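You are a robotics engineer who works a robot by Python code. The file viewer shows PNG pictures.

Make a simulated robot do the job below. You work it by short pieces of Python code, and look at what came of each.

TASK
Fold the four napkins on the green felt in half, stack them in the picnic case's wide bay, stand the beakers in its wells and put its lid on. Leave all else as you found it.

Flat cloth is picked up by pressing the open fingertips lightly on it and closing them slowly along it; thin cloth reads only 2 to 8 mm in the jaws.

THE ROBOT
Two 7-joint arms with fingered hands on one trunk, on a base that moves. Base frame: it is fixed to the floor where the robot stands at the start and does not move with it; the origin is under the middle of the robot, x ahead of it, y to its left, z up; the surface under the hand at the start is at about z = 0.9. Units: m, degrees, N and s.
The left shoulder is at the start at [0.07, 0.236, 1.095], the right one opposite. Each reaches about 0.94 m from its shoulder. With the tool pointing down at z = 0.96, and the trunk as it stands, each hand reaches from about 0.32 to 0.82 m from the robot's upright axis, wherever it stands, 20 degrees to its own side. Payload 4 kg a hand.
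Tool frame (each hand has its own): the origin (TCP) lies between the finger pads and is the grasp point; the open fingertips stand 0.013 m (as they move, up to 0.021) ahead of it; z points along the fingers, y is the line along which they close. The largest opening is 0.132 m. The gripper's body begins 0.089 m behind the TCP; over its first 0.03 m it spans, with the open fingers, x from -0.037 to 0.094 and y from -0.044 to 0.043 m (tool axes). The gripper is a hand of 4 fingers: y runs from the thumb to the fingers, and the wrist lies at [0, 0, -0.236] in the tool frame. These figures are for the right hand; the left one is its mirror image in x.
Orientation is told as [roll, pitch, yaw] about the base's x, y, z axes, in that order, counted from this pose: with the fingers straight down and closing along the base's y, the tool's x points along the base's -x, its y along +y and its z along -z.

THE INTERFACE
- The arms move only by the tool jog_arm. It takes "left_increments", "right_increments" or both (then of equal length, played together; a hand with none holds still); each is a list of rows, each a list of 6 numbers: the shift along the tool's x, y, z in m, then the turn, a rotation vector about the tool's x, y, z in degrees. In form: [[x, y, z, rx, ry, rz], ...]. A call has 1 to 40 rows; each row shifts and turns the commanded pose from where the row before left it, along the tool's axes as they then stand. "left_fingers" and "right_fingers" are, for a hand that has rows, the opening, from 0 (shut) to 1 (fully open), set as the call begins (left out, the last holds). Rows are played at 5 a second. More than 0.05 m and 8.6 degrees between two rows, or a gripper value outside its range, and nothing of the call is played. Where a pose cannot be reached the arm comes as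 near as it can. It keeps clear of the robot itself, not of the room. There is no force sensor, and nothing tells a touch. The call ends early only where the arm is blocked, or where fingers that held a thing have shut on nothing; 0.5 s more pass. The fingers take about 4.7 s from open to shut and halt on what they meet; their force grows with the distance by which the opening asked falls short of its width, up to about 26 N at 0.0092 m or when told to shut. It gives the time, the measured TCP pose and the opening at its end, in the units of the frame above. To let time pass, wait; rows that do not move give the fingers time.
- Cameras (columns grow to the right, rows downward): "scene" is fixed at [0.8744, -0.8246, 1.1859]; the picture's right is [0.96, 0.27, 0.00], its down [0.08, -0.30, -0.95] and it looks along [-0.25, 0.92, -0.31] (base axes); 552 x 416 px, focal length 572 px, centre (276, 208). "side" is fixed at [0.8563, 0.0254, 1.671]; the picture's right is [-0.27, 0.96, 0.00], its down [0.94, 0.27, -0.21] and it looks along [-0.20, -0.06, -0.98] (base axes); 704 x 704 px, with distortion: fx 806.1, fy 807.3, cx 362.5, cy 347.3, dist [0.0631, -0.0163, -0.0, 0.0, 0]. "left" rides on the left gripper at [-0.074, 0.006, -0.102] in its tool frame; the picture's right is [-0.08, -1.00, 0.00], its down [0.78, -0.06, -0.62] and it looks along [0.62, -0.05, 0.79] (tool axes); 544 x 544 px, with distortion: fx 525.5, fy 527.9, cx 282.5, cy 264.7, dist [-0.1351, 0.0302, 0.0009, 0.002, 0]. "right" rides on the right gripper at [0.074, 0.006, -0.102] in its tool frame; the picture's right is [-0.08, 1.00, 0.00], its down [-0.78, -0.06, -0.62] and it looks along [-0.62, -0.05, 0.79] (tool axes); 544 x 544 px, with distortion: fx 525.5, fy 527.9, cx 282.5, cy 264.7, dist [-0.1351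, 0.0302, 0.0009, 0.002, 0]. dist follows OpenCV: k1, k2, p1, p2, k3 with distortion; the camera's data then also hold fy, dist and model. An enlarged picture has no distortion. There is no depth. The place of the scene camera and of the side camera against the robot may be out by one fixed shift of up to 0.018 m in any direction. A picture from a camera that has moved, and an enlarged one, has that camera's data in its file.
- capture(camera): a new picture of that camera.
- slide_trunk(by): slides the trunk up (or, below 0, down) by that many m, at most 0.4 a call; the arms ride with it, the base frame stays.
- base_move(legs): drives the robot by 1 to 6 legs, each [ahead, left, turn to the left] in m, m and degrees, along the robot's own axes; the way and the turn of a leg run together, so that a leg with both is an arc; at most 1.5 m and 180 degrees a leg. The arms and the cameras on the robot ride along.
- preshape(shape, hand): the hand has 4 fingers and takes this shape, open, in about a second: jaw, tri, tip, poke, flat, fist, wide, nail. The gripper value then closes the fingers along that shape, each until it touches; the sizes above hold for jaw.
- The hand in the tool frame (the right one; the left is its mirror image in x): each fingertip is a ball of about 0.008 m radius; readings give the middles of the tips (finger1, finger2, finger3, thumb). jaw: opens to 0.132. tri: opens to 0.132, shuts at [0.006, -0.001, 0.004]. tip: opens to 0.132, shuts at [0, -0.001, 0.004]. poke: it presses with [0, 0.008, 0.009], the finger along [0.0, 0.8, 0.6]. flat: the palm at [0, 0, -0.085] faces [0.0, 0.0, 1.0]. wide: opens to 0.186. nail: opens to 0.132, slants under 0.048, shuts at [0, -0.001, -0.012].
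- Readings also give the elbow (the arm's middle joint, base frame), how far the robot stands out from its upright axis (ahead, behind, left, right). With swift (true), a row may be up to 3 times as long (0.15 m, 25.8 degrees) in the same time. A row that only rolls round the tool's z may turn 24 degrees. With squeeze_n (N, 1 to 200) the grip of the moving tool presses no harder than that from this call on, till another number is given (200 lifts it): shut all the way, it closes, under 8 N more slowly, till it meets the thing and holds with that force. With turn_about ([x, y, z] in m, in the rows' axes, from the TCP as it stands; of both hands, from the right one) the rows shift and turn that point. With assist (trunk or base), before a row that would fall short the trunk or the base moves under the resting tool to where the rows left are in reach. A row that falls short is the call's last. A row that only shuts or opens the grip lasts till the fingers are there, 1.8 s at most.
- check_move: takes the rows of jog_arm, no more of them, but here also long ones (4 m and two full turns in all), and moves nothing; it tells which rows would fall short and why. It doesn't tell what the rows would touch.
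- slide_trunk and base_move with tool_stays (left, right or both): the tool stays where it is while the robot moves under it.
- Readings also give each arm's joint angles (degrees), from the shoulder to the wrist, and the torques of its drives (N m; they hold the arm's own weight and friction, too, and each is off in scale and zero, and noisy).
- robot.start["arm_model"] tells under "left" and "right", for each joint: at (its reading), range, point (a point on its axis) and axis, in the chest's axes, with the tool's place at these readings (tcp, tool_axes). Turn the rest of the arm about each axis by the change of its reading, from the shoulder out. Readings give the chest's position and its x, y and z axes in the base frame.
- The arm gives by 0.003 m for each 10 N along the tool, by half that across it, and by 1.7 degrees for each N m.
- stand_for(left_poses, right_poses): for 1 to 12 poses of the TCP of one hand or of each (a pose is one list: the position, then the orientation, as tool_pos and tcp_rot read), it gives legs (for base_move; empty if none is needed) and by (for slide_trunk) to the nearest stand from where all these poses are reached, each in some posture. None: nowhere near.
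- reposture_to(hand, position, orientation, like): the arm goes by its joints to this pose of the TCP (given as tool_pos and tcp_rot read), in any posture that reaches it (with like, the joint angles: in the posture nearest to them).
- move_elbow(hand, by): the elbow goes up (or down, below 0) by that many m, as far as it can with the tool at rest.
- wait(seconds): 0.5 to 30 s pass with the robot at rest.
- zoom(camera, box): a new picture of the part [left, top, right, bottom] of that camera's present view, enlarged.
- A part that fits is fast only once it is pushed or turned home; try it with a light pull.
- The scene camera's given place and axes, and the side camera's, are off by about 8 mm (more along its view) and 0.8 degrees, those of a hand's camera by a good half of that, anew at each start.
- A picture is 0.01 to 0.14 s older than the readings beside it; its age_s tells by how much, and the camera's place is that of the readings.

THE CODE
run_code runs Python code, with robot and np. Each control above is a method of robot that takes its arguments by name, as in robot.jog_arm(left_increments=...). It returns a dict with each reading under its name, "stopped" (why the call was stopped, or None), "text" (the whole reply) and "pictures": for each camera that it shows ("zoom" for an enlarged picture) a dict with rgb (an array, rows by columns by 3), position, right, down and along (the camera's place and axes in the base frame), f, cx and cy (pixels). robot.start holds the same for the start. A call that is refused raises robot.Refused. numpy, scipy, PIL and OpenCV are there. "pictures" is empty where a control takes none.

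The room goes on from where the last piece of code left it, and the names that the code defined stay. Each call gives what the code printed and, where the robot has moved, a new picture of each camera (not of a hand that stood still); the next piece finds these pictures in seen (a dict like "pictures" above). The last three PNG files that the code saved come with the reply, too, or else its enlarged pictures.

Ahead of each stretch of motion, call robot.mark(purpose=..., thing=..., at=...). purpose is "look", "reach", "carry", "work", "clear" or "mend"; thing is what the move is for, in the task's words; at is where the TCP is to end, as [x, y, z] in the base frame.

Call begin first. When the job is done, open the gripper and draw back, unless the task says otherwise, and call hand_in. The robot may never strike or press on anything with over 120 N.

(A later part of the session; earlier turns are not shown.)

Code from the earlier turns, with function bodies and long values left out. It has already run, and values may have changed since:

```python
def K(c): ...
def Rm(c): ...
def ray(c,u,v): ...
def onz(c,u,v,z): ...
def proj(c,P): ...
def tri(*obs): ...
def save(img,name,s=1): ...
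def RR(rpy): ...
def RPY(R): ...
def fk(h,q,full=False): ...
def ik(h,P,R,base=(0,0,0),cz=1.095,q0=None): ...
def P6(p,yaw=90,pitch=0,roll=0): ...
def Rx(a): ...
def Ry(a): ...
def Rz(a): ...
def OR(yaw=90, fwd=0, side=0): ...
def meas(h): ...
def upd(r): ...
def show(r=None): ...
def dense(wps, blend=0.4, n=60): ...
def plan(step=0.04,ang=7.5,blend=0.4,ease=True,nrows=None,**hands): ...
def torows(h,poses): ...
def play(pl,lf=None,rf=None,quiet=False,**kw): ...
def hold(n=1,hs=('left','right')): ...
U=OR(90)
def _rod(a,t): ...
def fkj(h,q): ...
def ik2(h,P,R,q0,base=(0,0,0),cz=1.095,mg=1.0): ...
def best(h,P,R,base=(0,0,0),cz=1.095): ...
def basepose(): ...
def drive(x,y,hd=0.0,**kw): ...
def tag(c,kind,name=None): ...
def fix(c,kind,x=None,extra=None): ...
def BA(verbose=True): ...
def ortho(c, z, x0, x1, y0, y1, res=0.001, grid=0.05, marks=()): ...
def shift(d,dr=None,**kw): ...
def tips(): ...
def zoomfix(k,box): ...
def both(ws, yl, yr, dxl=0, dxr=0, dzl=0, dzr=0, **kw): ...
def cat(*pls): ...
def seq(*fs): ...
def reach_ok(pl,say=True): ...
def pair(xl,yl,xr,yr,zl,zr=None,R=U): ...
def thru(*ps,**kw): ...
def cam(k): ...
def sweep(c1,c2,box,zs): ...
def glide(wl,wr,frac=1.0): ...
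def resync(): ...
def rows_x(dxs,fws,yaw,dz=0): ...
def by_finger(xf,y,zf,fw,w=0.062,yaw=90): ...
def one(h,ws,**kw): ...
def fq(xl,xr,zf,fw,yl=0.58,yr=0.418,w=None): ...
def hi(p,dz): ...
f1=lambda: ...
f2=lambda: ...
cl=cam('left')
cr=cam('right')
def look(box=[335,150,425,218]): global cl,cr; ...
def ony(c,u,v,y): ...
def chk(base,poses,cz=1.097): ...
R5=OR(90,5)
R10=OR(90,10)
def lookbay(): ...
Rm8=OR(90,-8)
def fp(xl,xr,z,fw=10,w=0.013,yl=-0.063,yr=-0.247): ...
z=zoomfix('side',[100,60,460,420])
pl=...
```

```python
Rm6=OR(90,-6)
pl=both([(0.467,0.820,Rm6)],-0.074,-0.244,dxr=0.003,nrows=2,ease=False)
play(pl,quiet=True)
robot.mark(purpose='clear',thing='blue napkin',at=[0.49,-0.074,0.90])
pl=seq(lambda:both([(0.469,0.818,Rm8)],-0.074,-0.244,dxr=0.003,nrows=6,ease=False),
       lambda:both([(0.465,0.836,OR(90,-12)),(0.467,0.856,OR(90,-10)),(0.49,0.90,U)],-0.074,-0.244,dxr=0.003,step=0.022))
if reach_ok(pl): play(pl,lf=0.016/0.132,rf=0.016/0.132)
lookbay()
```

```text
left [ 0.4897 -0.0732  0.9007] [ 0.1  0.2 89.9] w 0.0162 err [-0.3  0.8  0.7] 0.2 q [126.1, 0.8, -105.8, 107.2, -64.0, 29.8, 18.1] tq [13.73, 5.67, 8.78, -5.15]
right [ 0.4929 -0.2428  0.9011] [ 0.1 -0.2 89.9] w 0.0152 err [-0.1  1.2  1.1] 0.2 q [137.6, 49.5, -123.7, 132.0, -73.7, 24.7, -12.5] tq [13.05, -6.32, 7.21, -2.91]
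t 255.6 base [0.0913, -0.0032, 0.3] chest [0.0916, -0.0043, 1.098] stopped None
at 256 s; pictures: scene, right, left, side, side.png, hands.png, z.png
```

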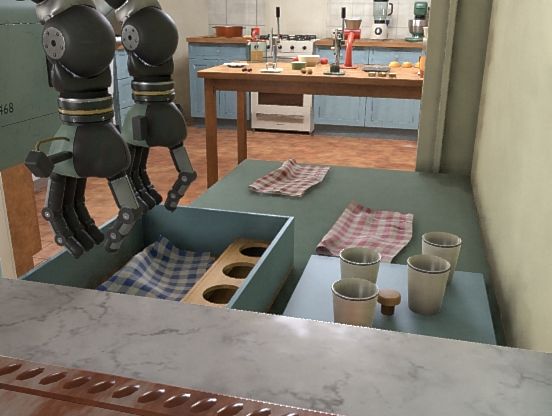

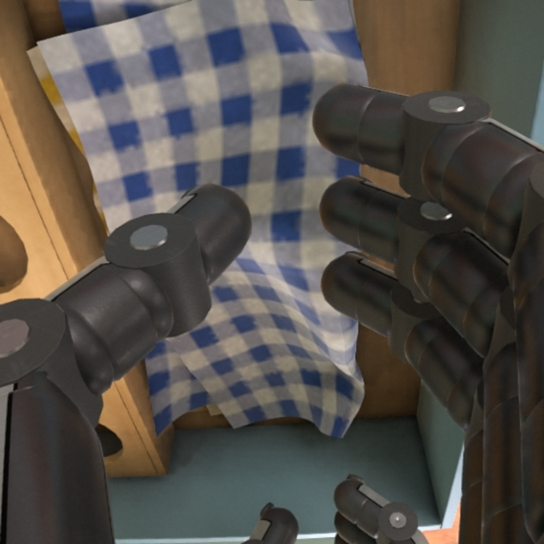

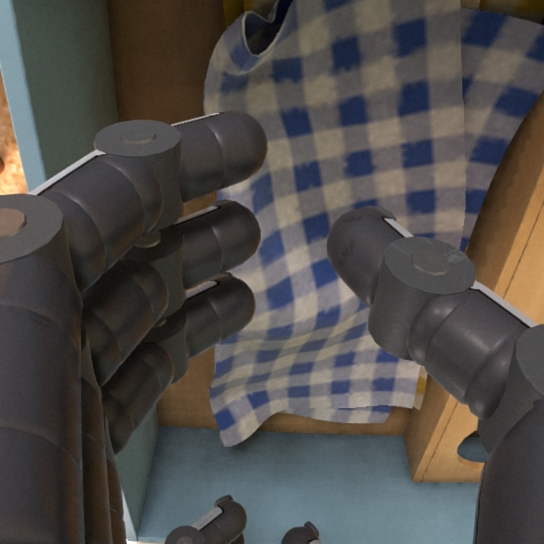

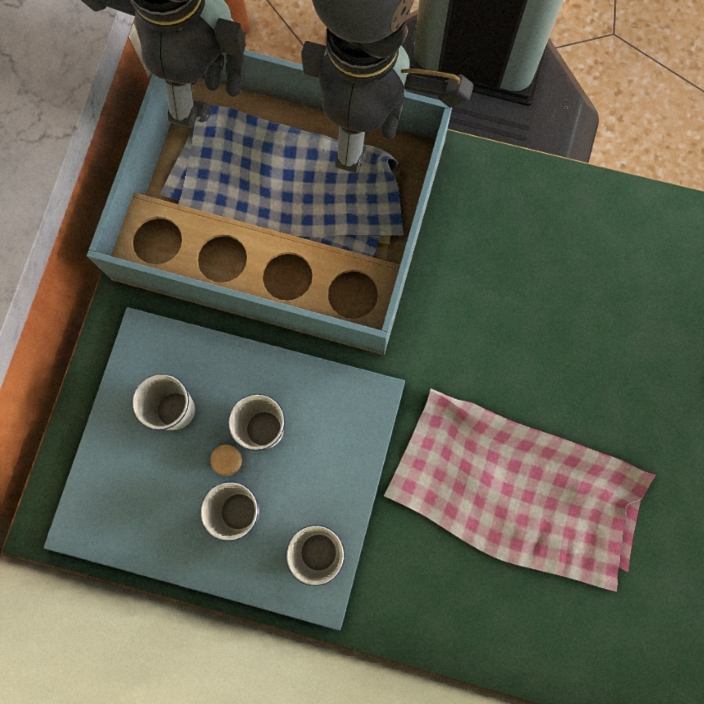

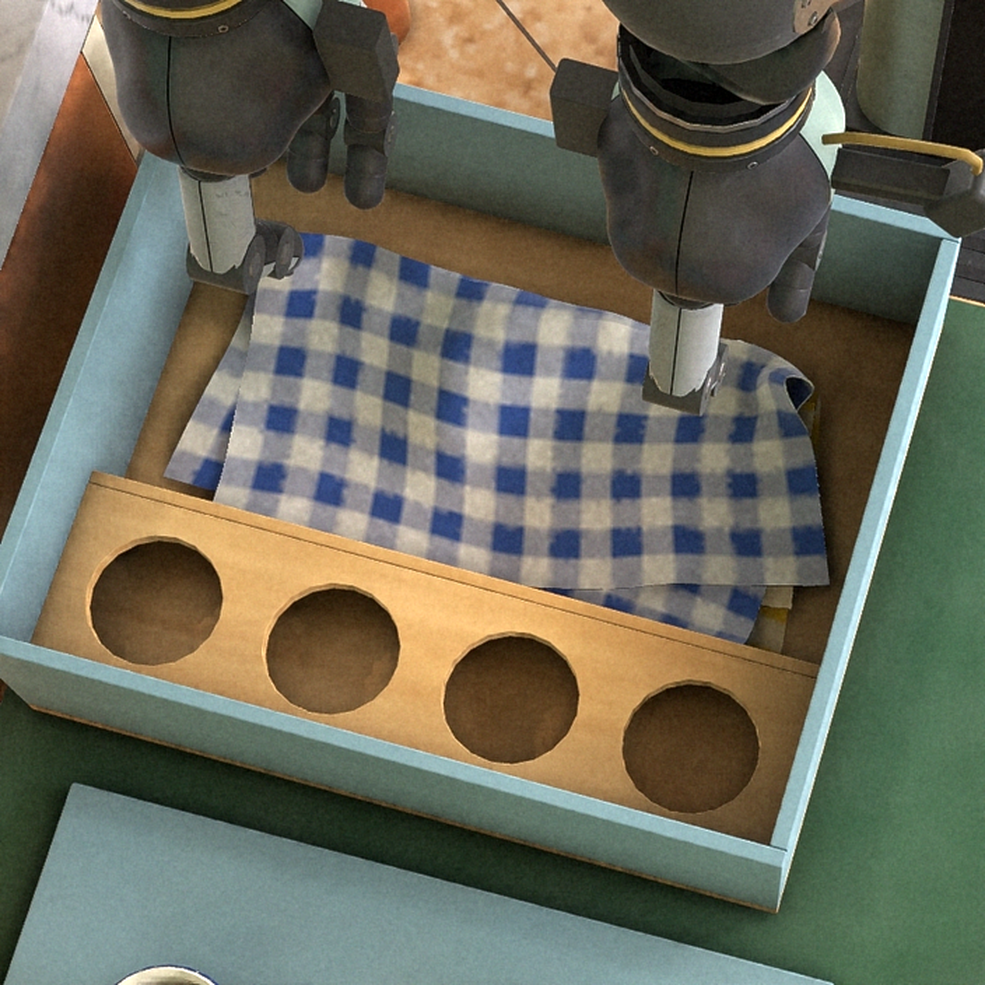

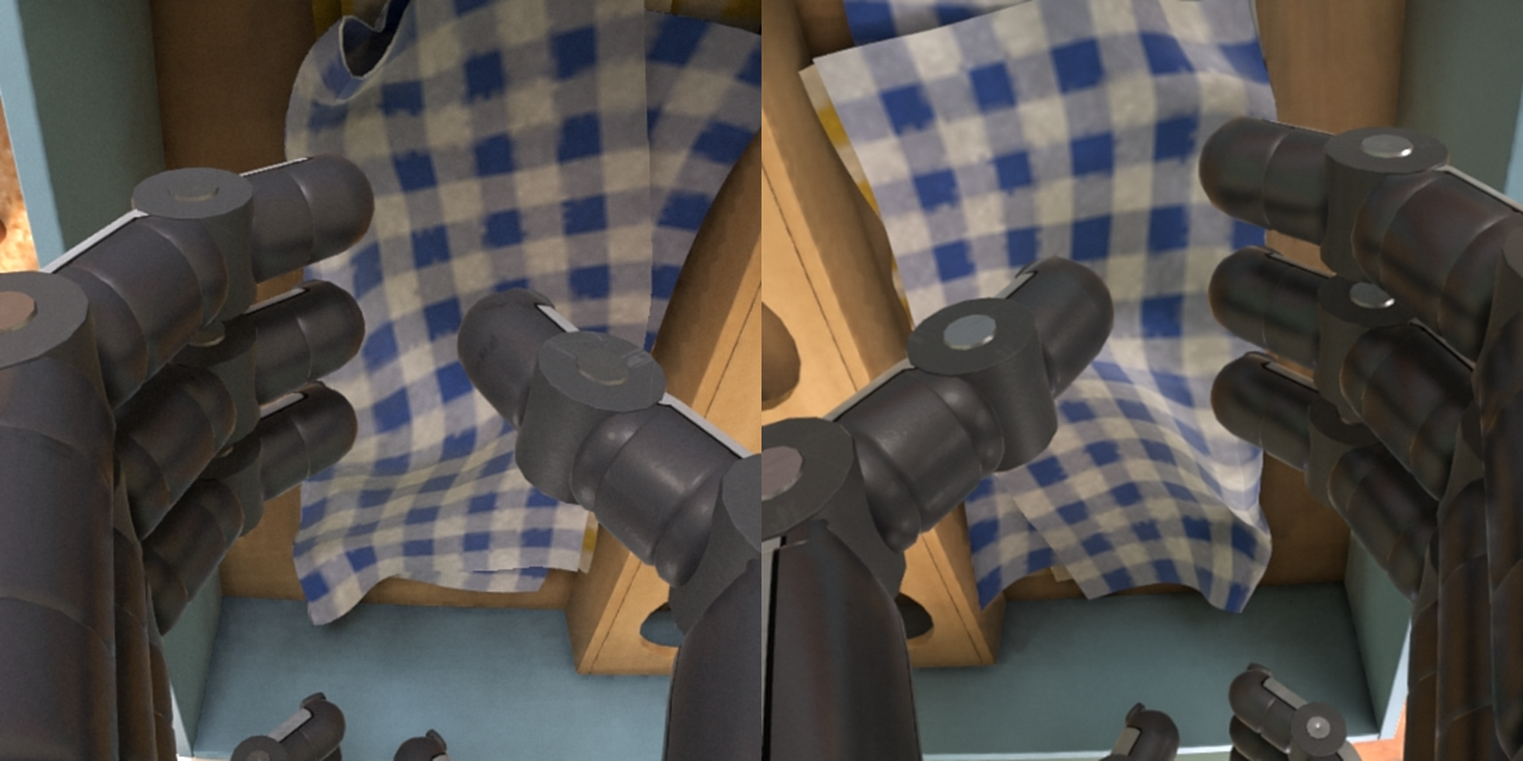

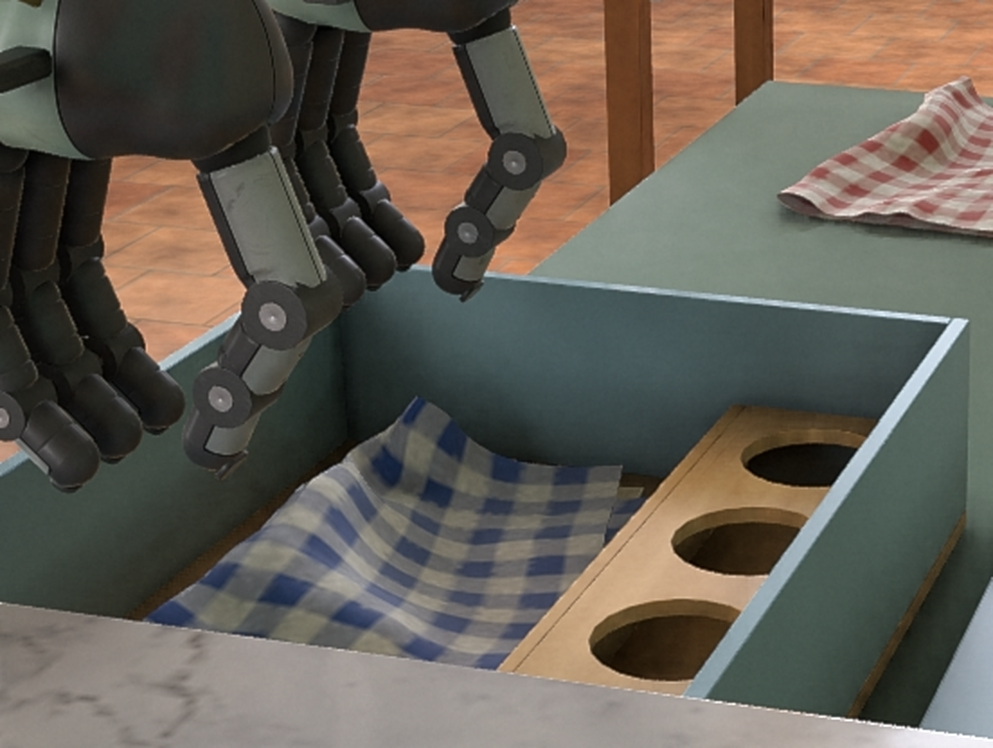

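```python
z=zoomfix('side',[60,20,460,420]); 
a=ortho(z,0.81,0.40,0.63,-0.32,0.0,res=0.0003,grid=0.02)
save(np.clip(a*1.3,0,255),'o1.png',1.2)
a=ortho(z,0.869,0.38,0.72,-0.36,0.04,res=0.0004,grid=0.02)
save(np.clip(a*1.2,0,255),'o2.png',1.0)
zs=zoomfix('scene',[125,215,235,300]);save(np.clip(zs['rgb']*1.4,0,255),'z.png',2)
cs=cam('side');cc=cam('scene')
print('topL',tri((cs,402.5,235.5),(cr,233,428),(cc,209.5,262)))
print('botL',tri((cs,374,254),(cr,156,436)))
print('humpL',tri((cs,397,160),(cr,342,437),(cc,161,237)))
print('topR',tri((cs,178,202),(cr,38,42)))
print('botR',tri((cs,160,194),(cl,386,421)))
```

```text
topL (array([ 0.5406, -0.0154,  0.7903]), [0.0028, 0.0069, 0.007])
botL (array([ 0.5823, -0.0399,  0.821 ]), [0.0047, 0.0047])
humpL (array([ 0.4698, -0.0437,  0.8288]), [0.0016, 0.0029, 0.0016])
topR (array([ 0.5784, -0.2702,  0.8076]), [0.0032, 0.0032])
botR (array([ 0.5719, -0.2925,  0.7931]), [0.0039, 0.0039])
at 256 s; pictures: o1.png, o2.png, z.png
```

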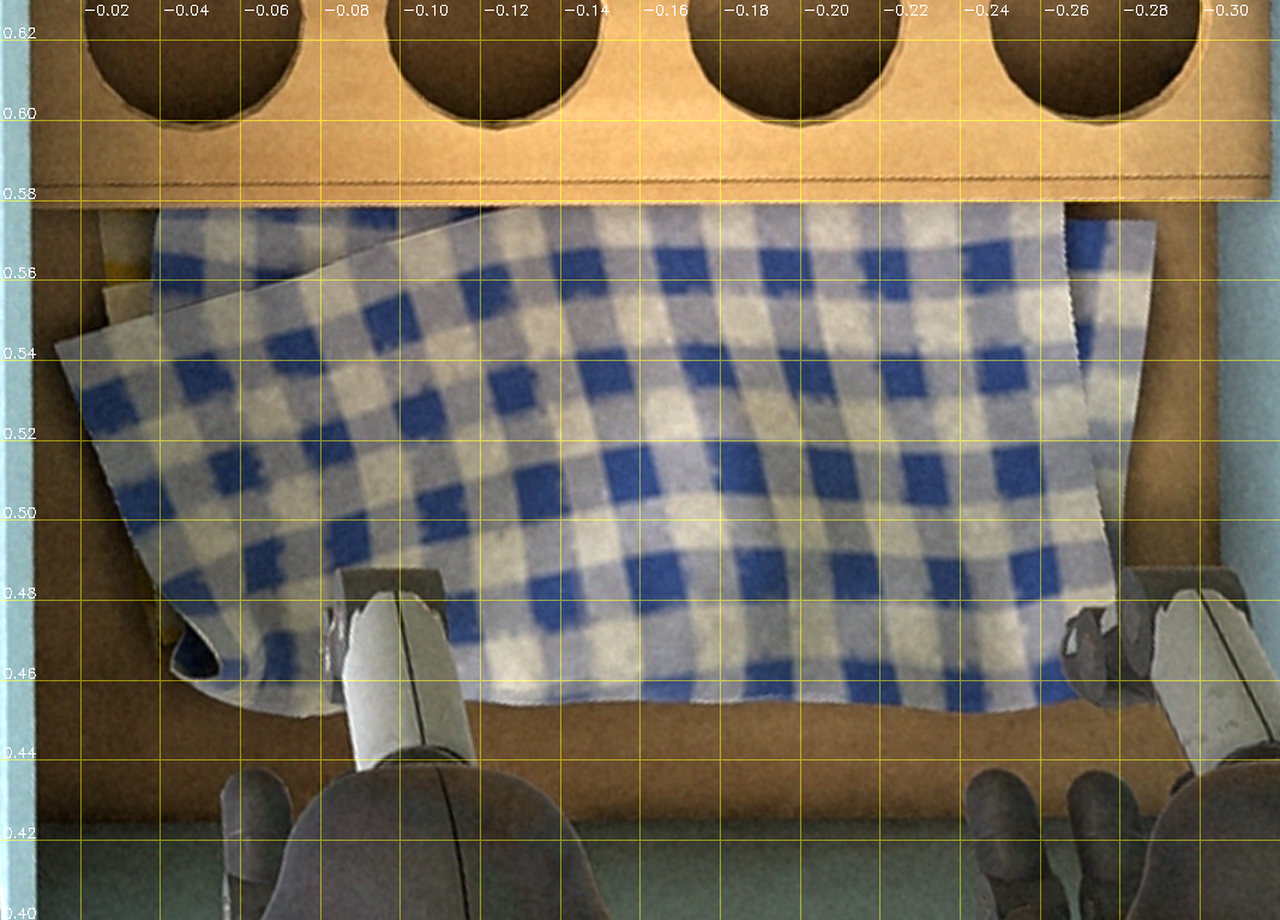

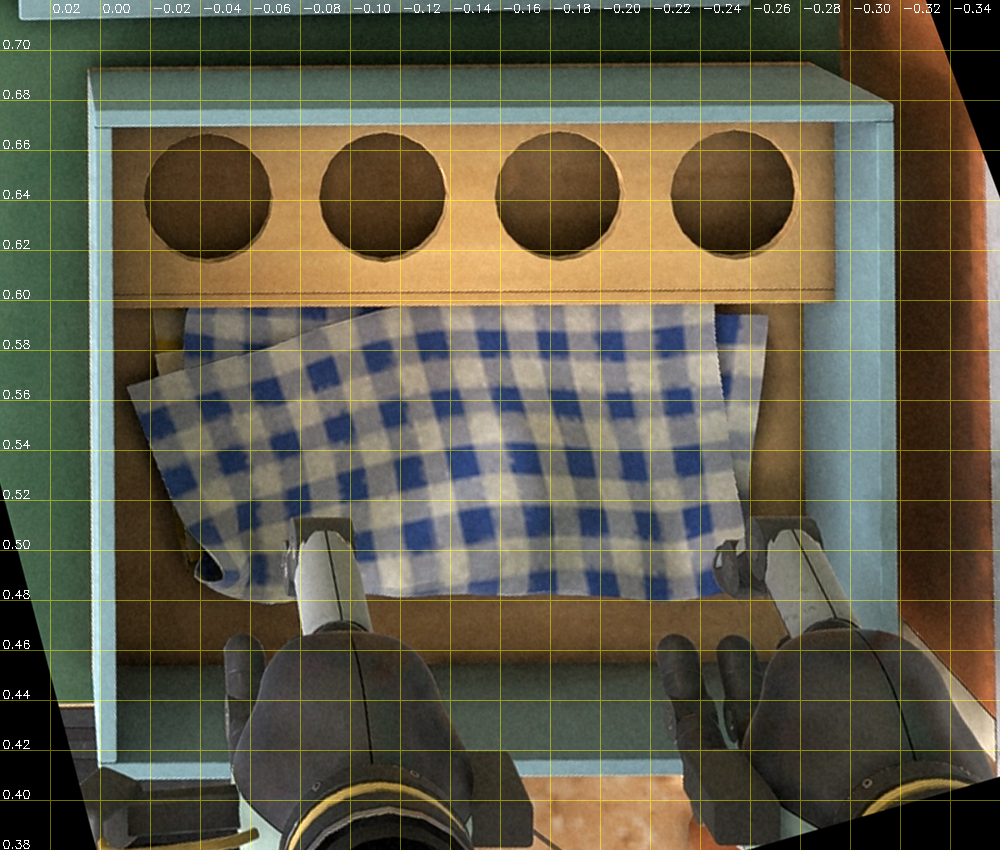

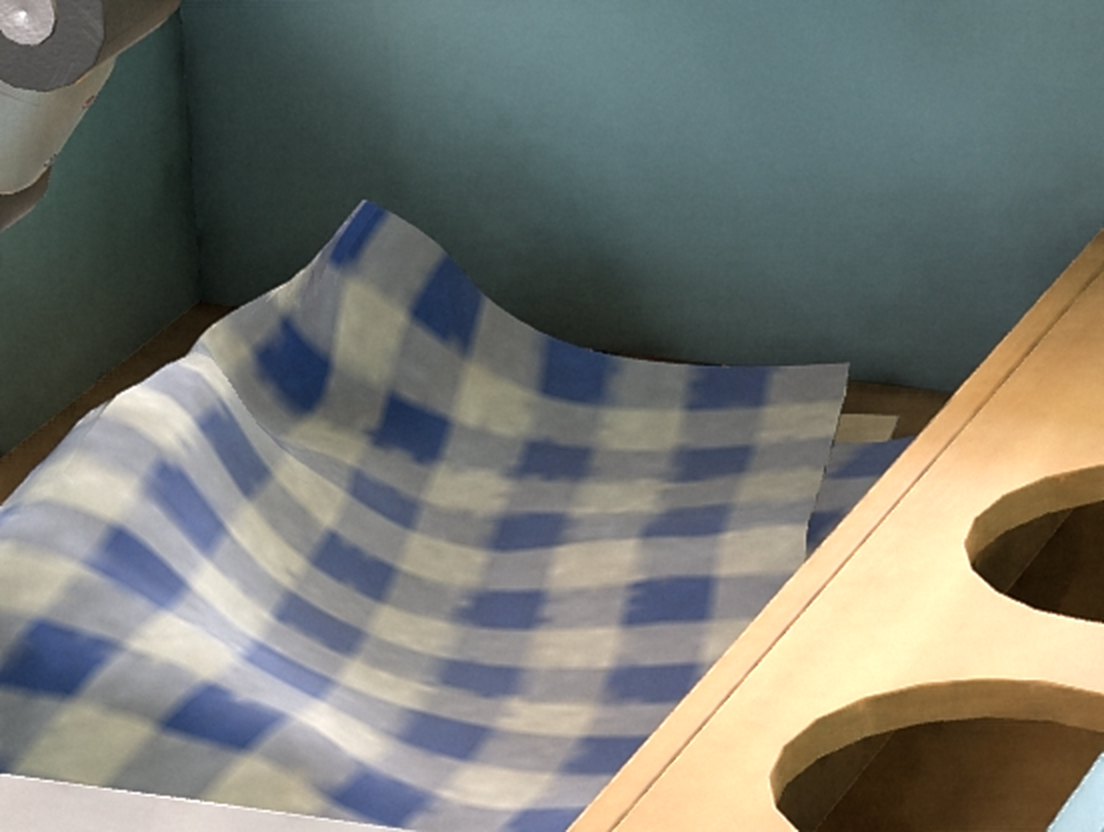

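```python
robot.mark(purpose='work',thing='blue napkin',at=[0.558,-0.087,0.811])
w=0.013
pl=seq(lambda:one('left',[by_finger(0.513,-0.066,0.832,10,w,90)],step=0.03),
       lambda:one('left',[by_finger(0.514,-0.066,0.8040,10,w,90)],nrows=3),
       lambda:one('left',[by_finger(0.527,-0.074,0.8036,10,w,86)],nrows=3,ease=False))
if reach_ok(pl): play(pl,lf=w/0.132)
def lookbay2():
    global cl,cr
    z=zoomfix('side',[100,20,460,380]);save(np.clip(z['rgb']*1.3,0,255),'side.png',1.4)
    cl=cam('left'); cr=cam('right')
    save(np.clip(np.hstack([cl['rgb']*1.8,cr['rgb']*1.3]),0,255),'hands.png',1.4)
    zs=zoomfix('scene',[105,205,255,310]);save(np.clip(zs['rgb']*1.4,0,255),'z.png',1.8)
lookbay2()
```

```text
left [ 0.5404 -0.0744  0.8127] [-10.1  -0.7  86.2] w 0.0145 err [-0.5  0.6  1.6] 0.2 q [119.5, -4.6, -115.6, 105.6, -59.0, 11.5, 14.9] tq [15.19, 6.13, 8.49, -3.91]
right [ 0.4929 -0.2428  0.9011] [ 0.1 -0.2 89.9] w 0.0152 err [-0.1  1.2  1.1] 0.2 q [137.6, 49.5, -123.7, 132.0, -73.7, 24.7, -12.5] tq [13.01, -6.41, 7.18, -3.02]
t 258.1 base [0.0913, -0.0032, 0.3] chest [0.0916, -0.0046, 1.0983] stopped None
at 258 s; pictures: scene, left, side, side.png, hands.png, z.png
```

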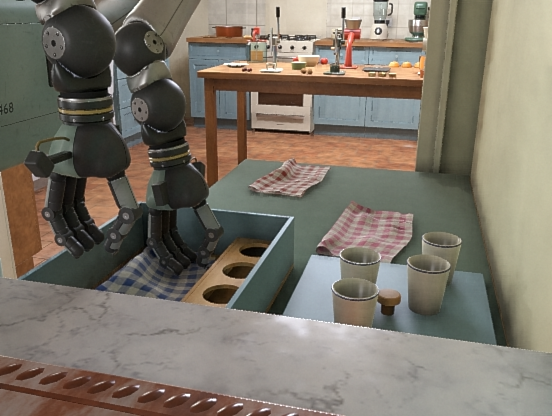

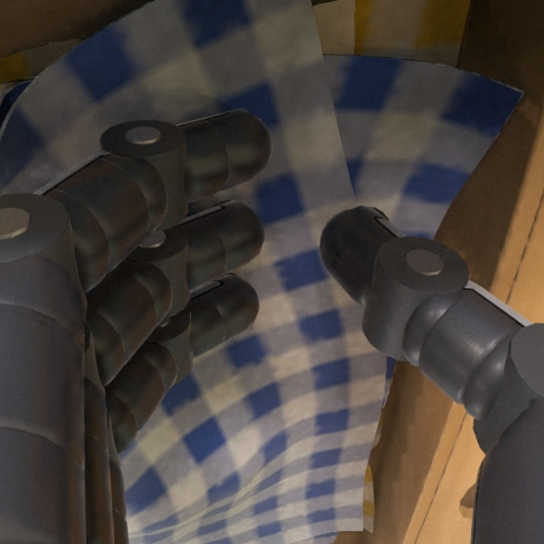

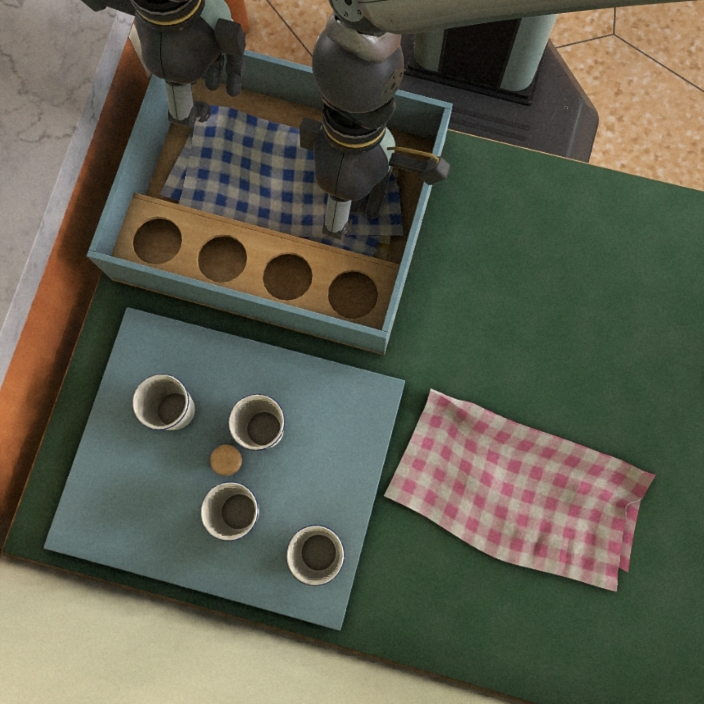

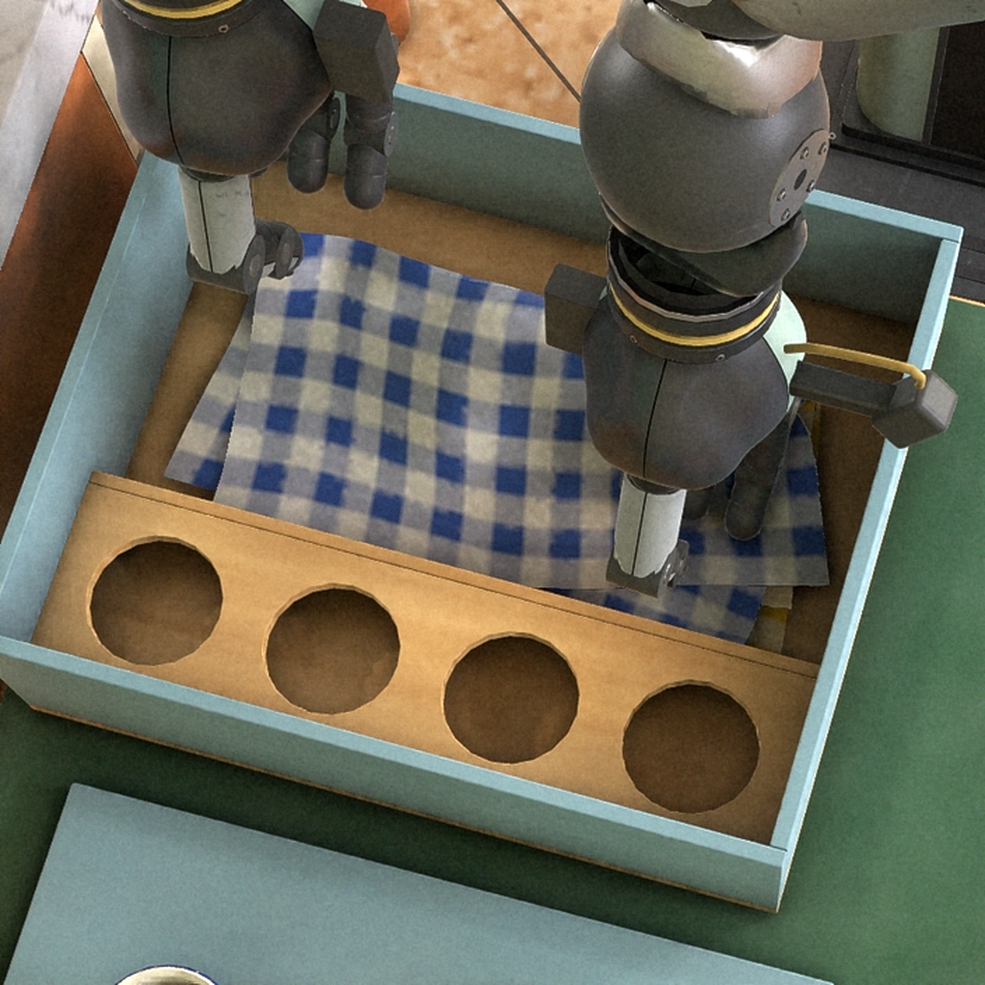

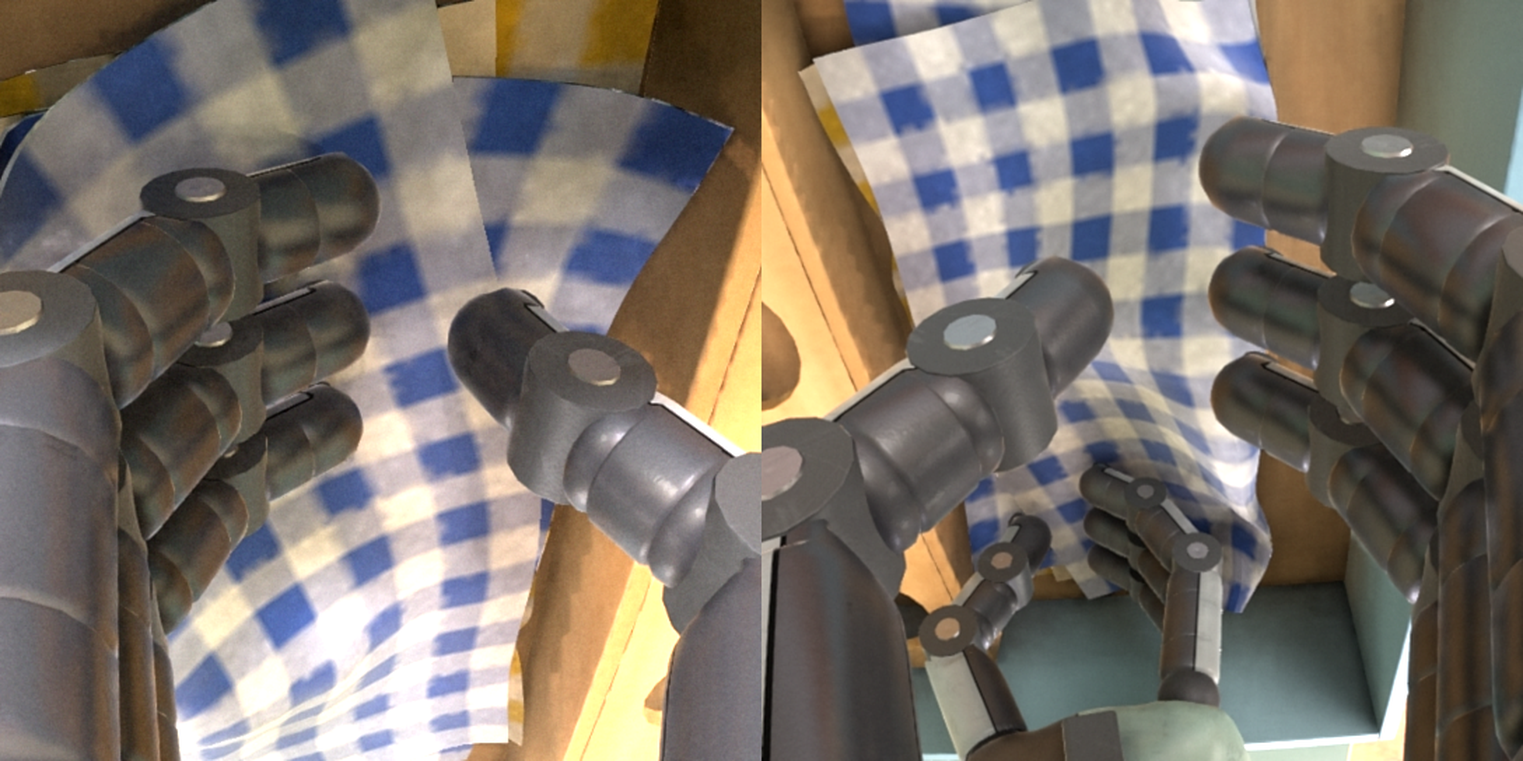

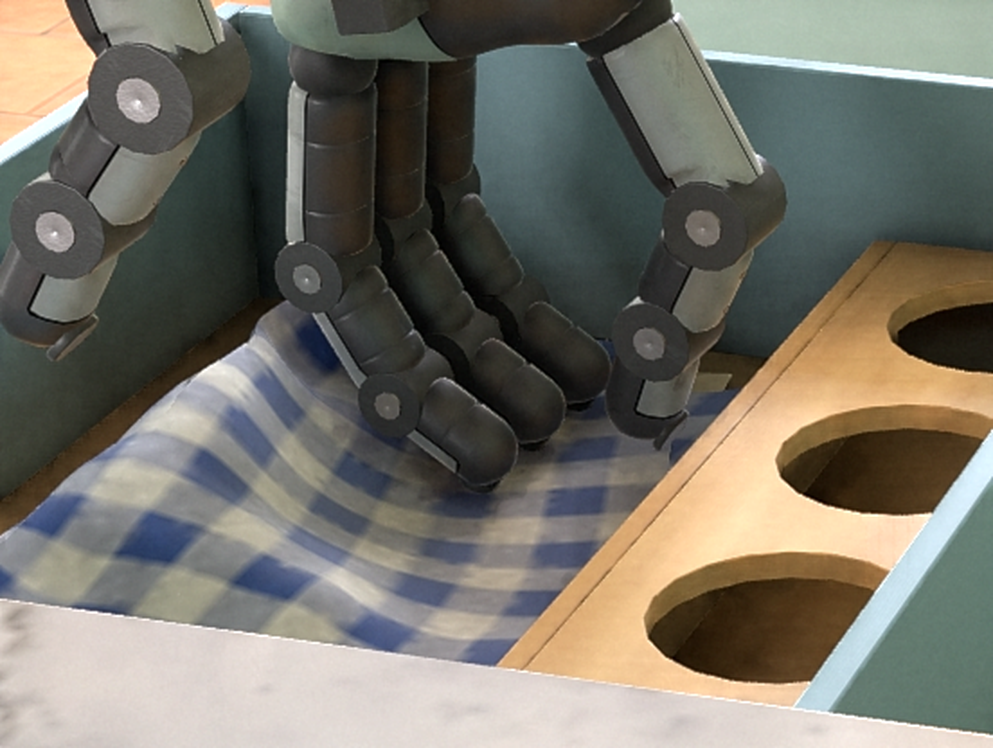

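```python
pl=seq(lambda:one('left',[by_finger(0.519,-0.066,0.8040,10,w,90)],nrows=2,ease=False),
       lambda:one('left',[by_finger(0.519,-0.066,0.7999,10,w,90)],nrows=2,ease=False),
       lambda:one('left',[by_finger(0.531,-0.073,0.7999,10,w,86)],nrows=3,ease=False))
play(pl)
lookbay2()
```

```text
left [ 0.5443 -0.0734  0.8092] [-10.1  -0.6  86.1] w 0.0145 err [-0.6  0.6  1.8] 0.2 q [118.9, -4.4, -115.9, 105.0, -58.9, 11.2, 14.1] tq [14.95, 5.46, 8.2, -4.12]
right [ 0.4926 -0.242   0.901 ] [ 0.1 -0.2 89.9] w 0.0152 err [-0.4  2.   1. ] 0.2 q [137.6, 49.4, -123.7, 132.1, -73.6, 24.7, -12.4] tq [12.75, -7.07, 7.09, -3.31]
t 259.8 base [0.0913, -0.0032, 0.3] chest [0.0917, -0.0044, 1.0983] stopped None
at 260 s; pictures: scene, left, side, side.png, hands.png, z.png
```

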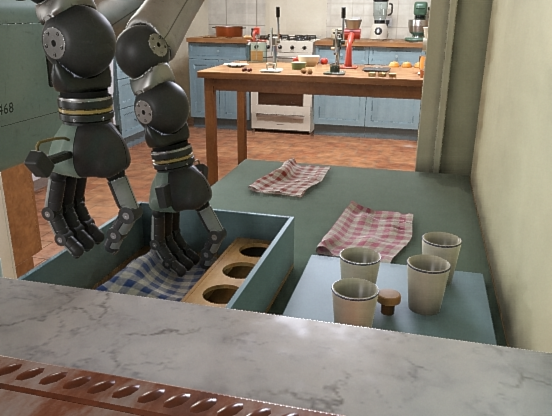

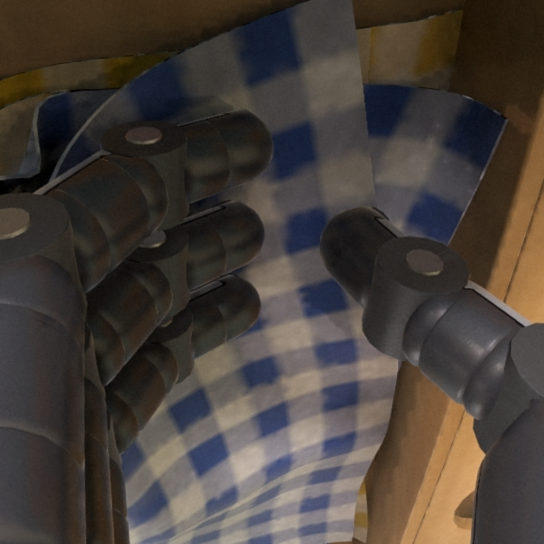

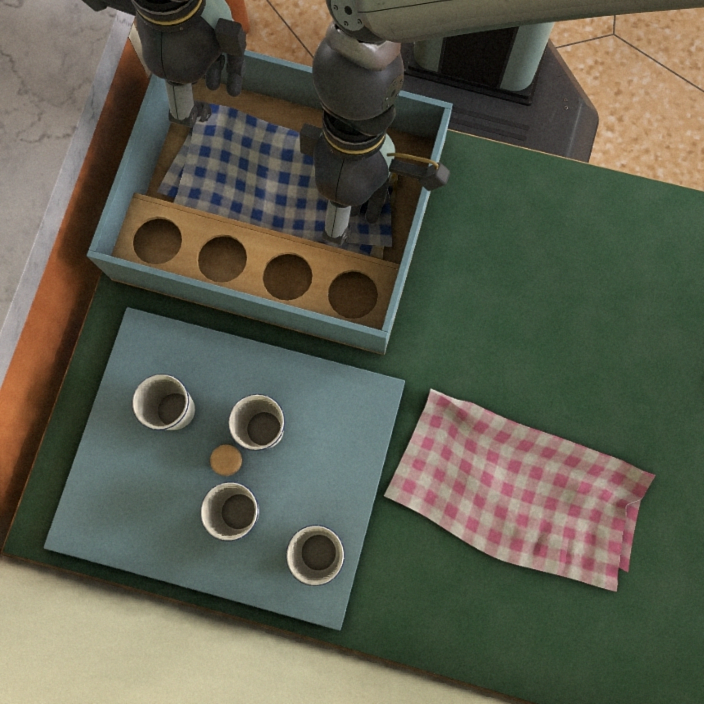

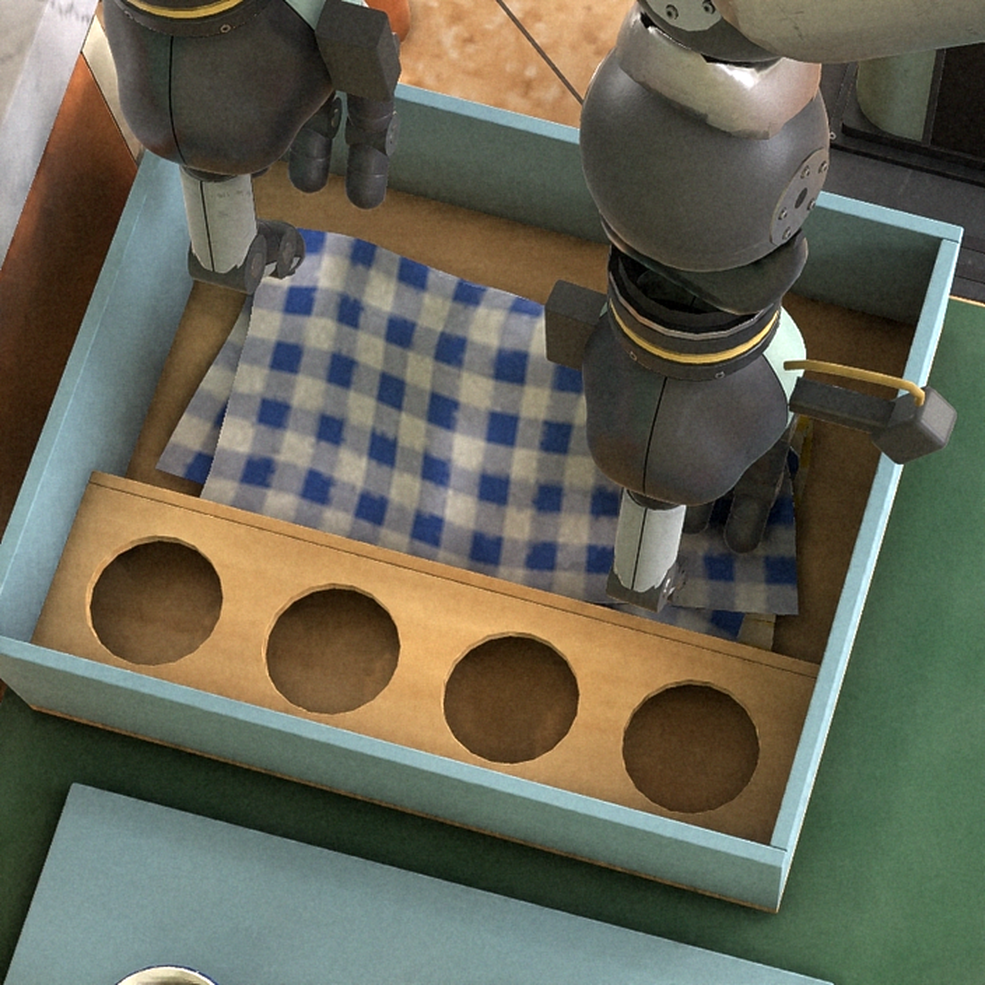

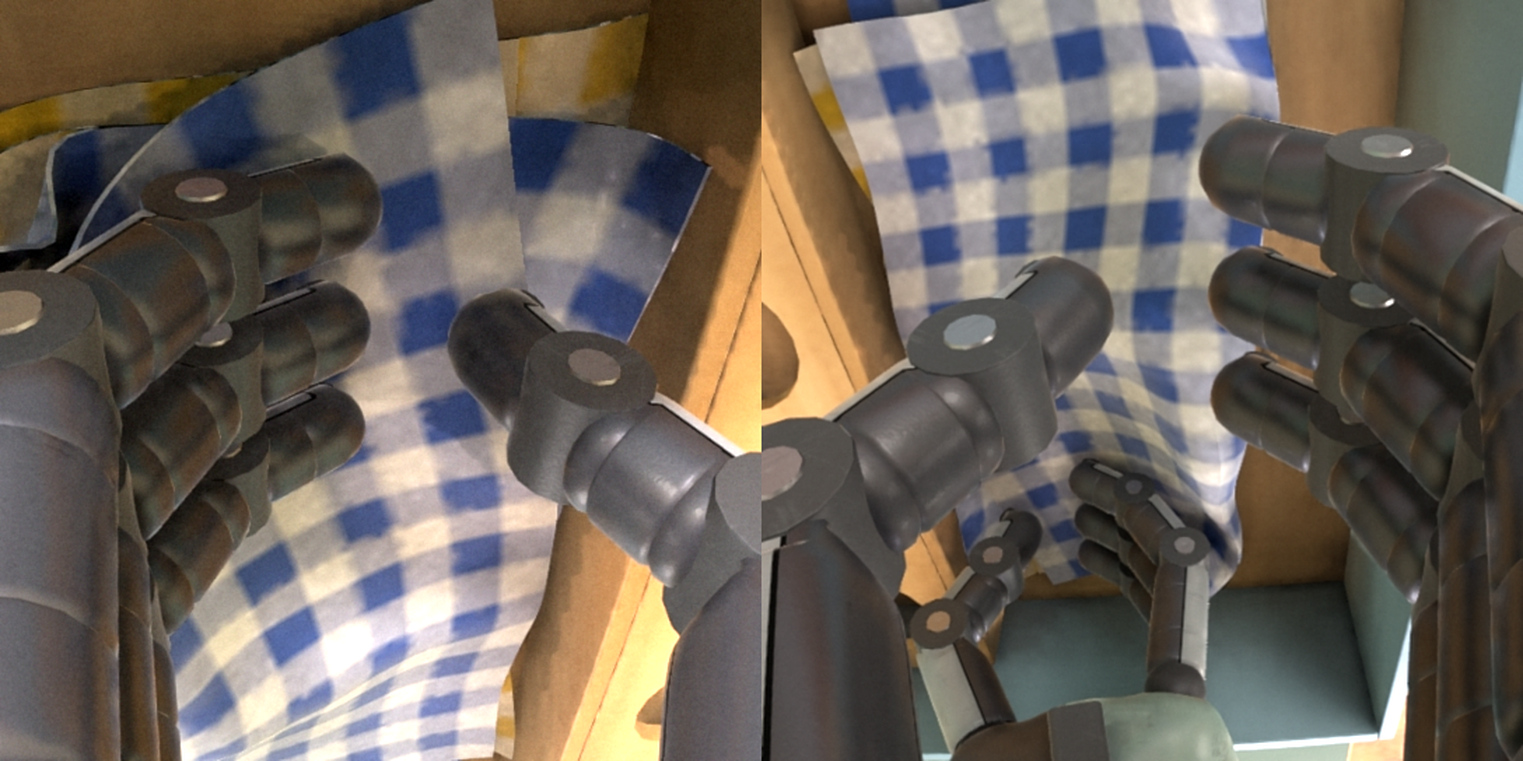

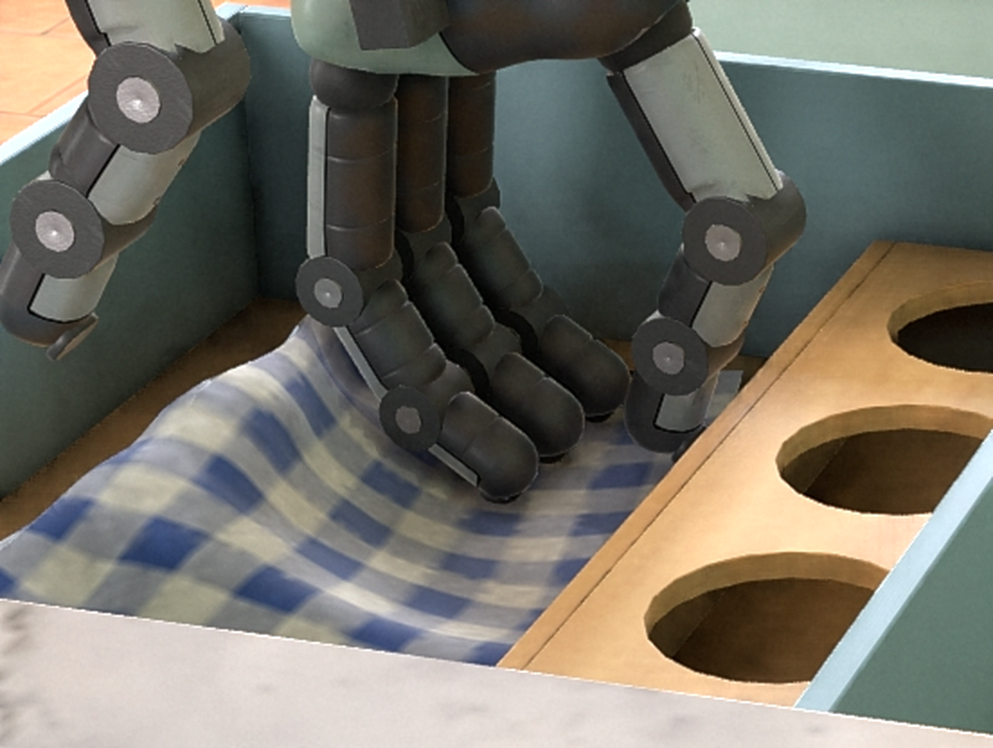

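```python
pl=seq(lambda:one('left',[by_finger(0.531,-0.073,0.8007,10,w,86)],nrows=1,ease=False),
       lambda:one('left',[by_finger(0.538,-0.080,0.8007,12,w,84)],nrows=3,ease=False))
play(pl)
lookbay2()
```

```text
left [ 0.5507 -0.0805  0.8099] [-12.   -1.1  84.2] w 0.0139 err [-0.9  1.1  1.2] 0.2 q [119.3, -5.8, -116.2, 104.2, -58.8, 9.8, 12.7] tq [15.19, 5.55, 8.31, -4.61]
right [ 0.4924 -0.2421  0.9012] [ 0.1 -0.2 89.9] w 0.0152 err [-0.6  1.9  1.2] 0.2 q [137.6, 49.4, -123.7, 132.1, -73.7, 24.7, -12.3] tq [12.57, -6.89, 6.87, -3.11]
t 261.2 base [0.0913, -0.0032, 0.3] chest [0.0914, -0.0045, 1.0984] stopped None
at 261 s; pictures: scene, left, side, side.png, hands.png, z.png
```

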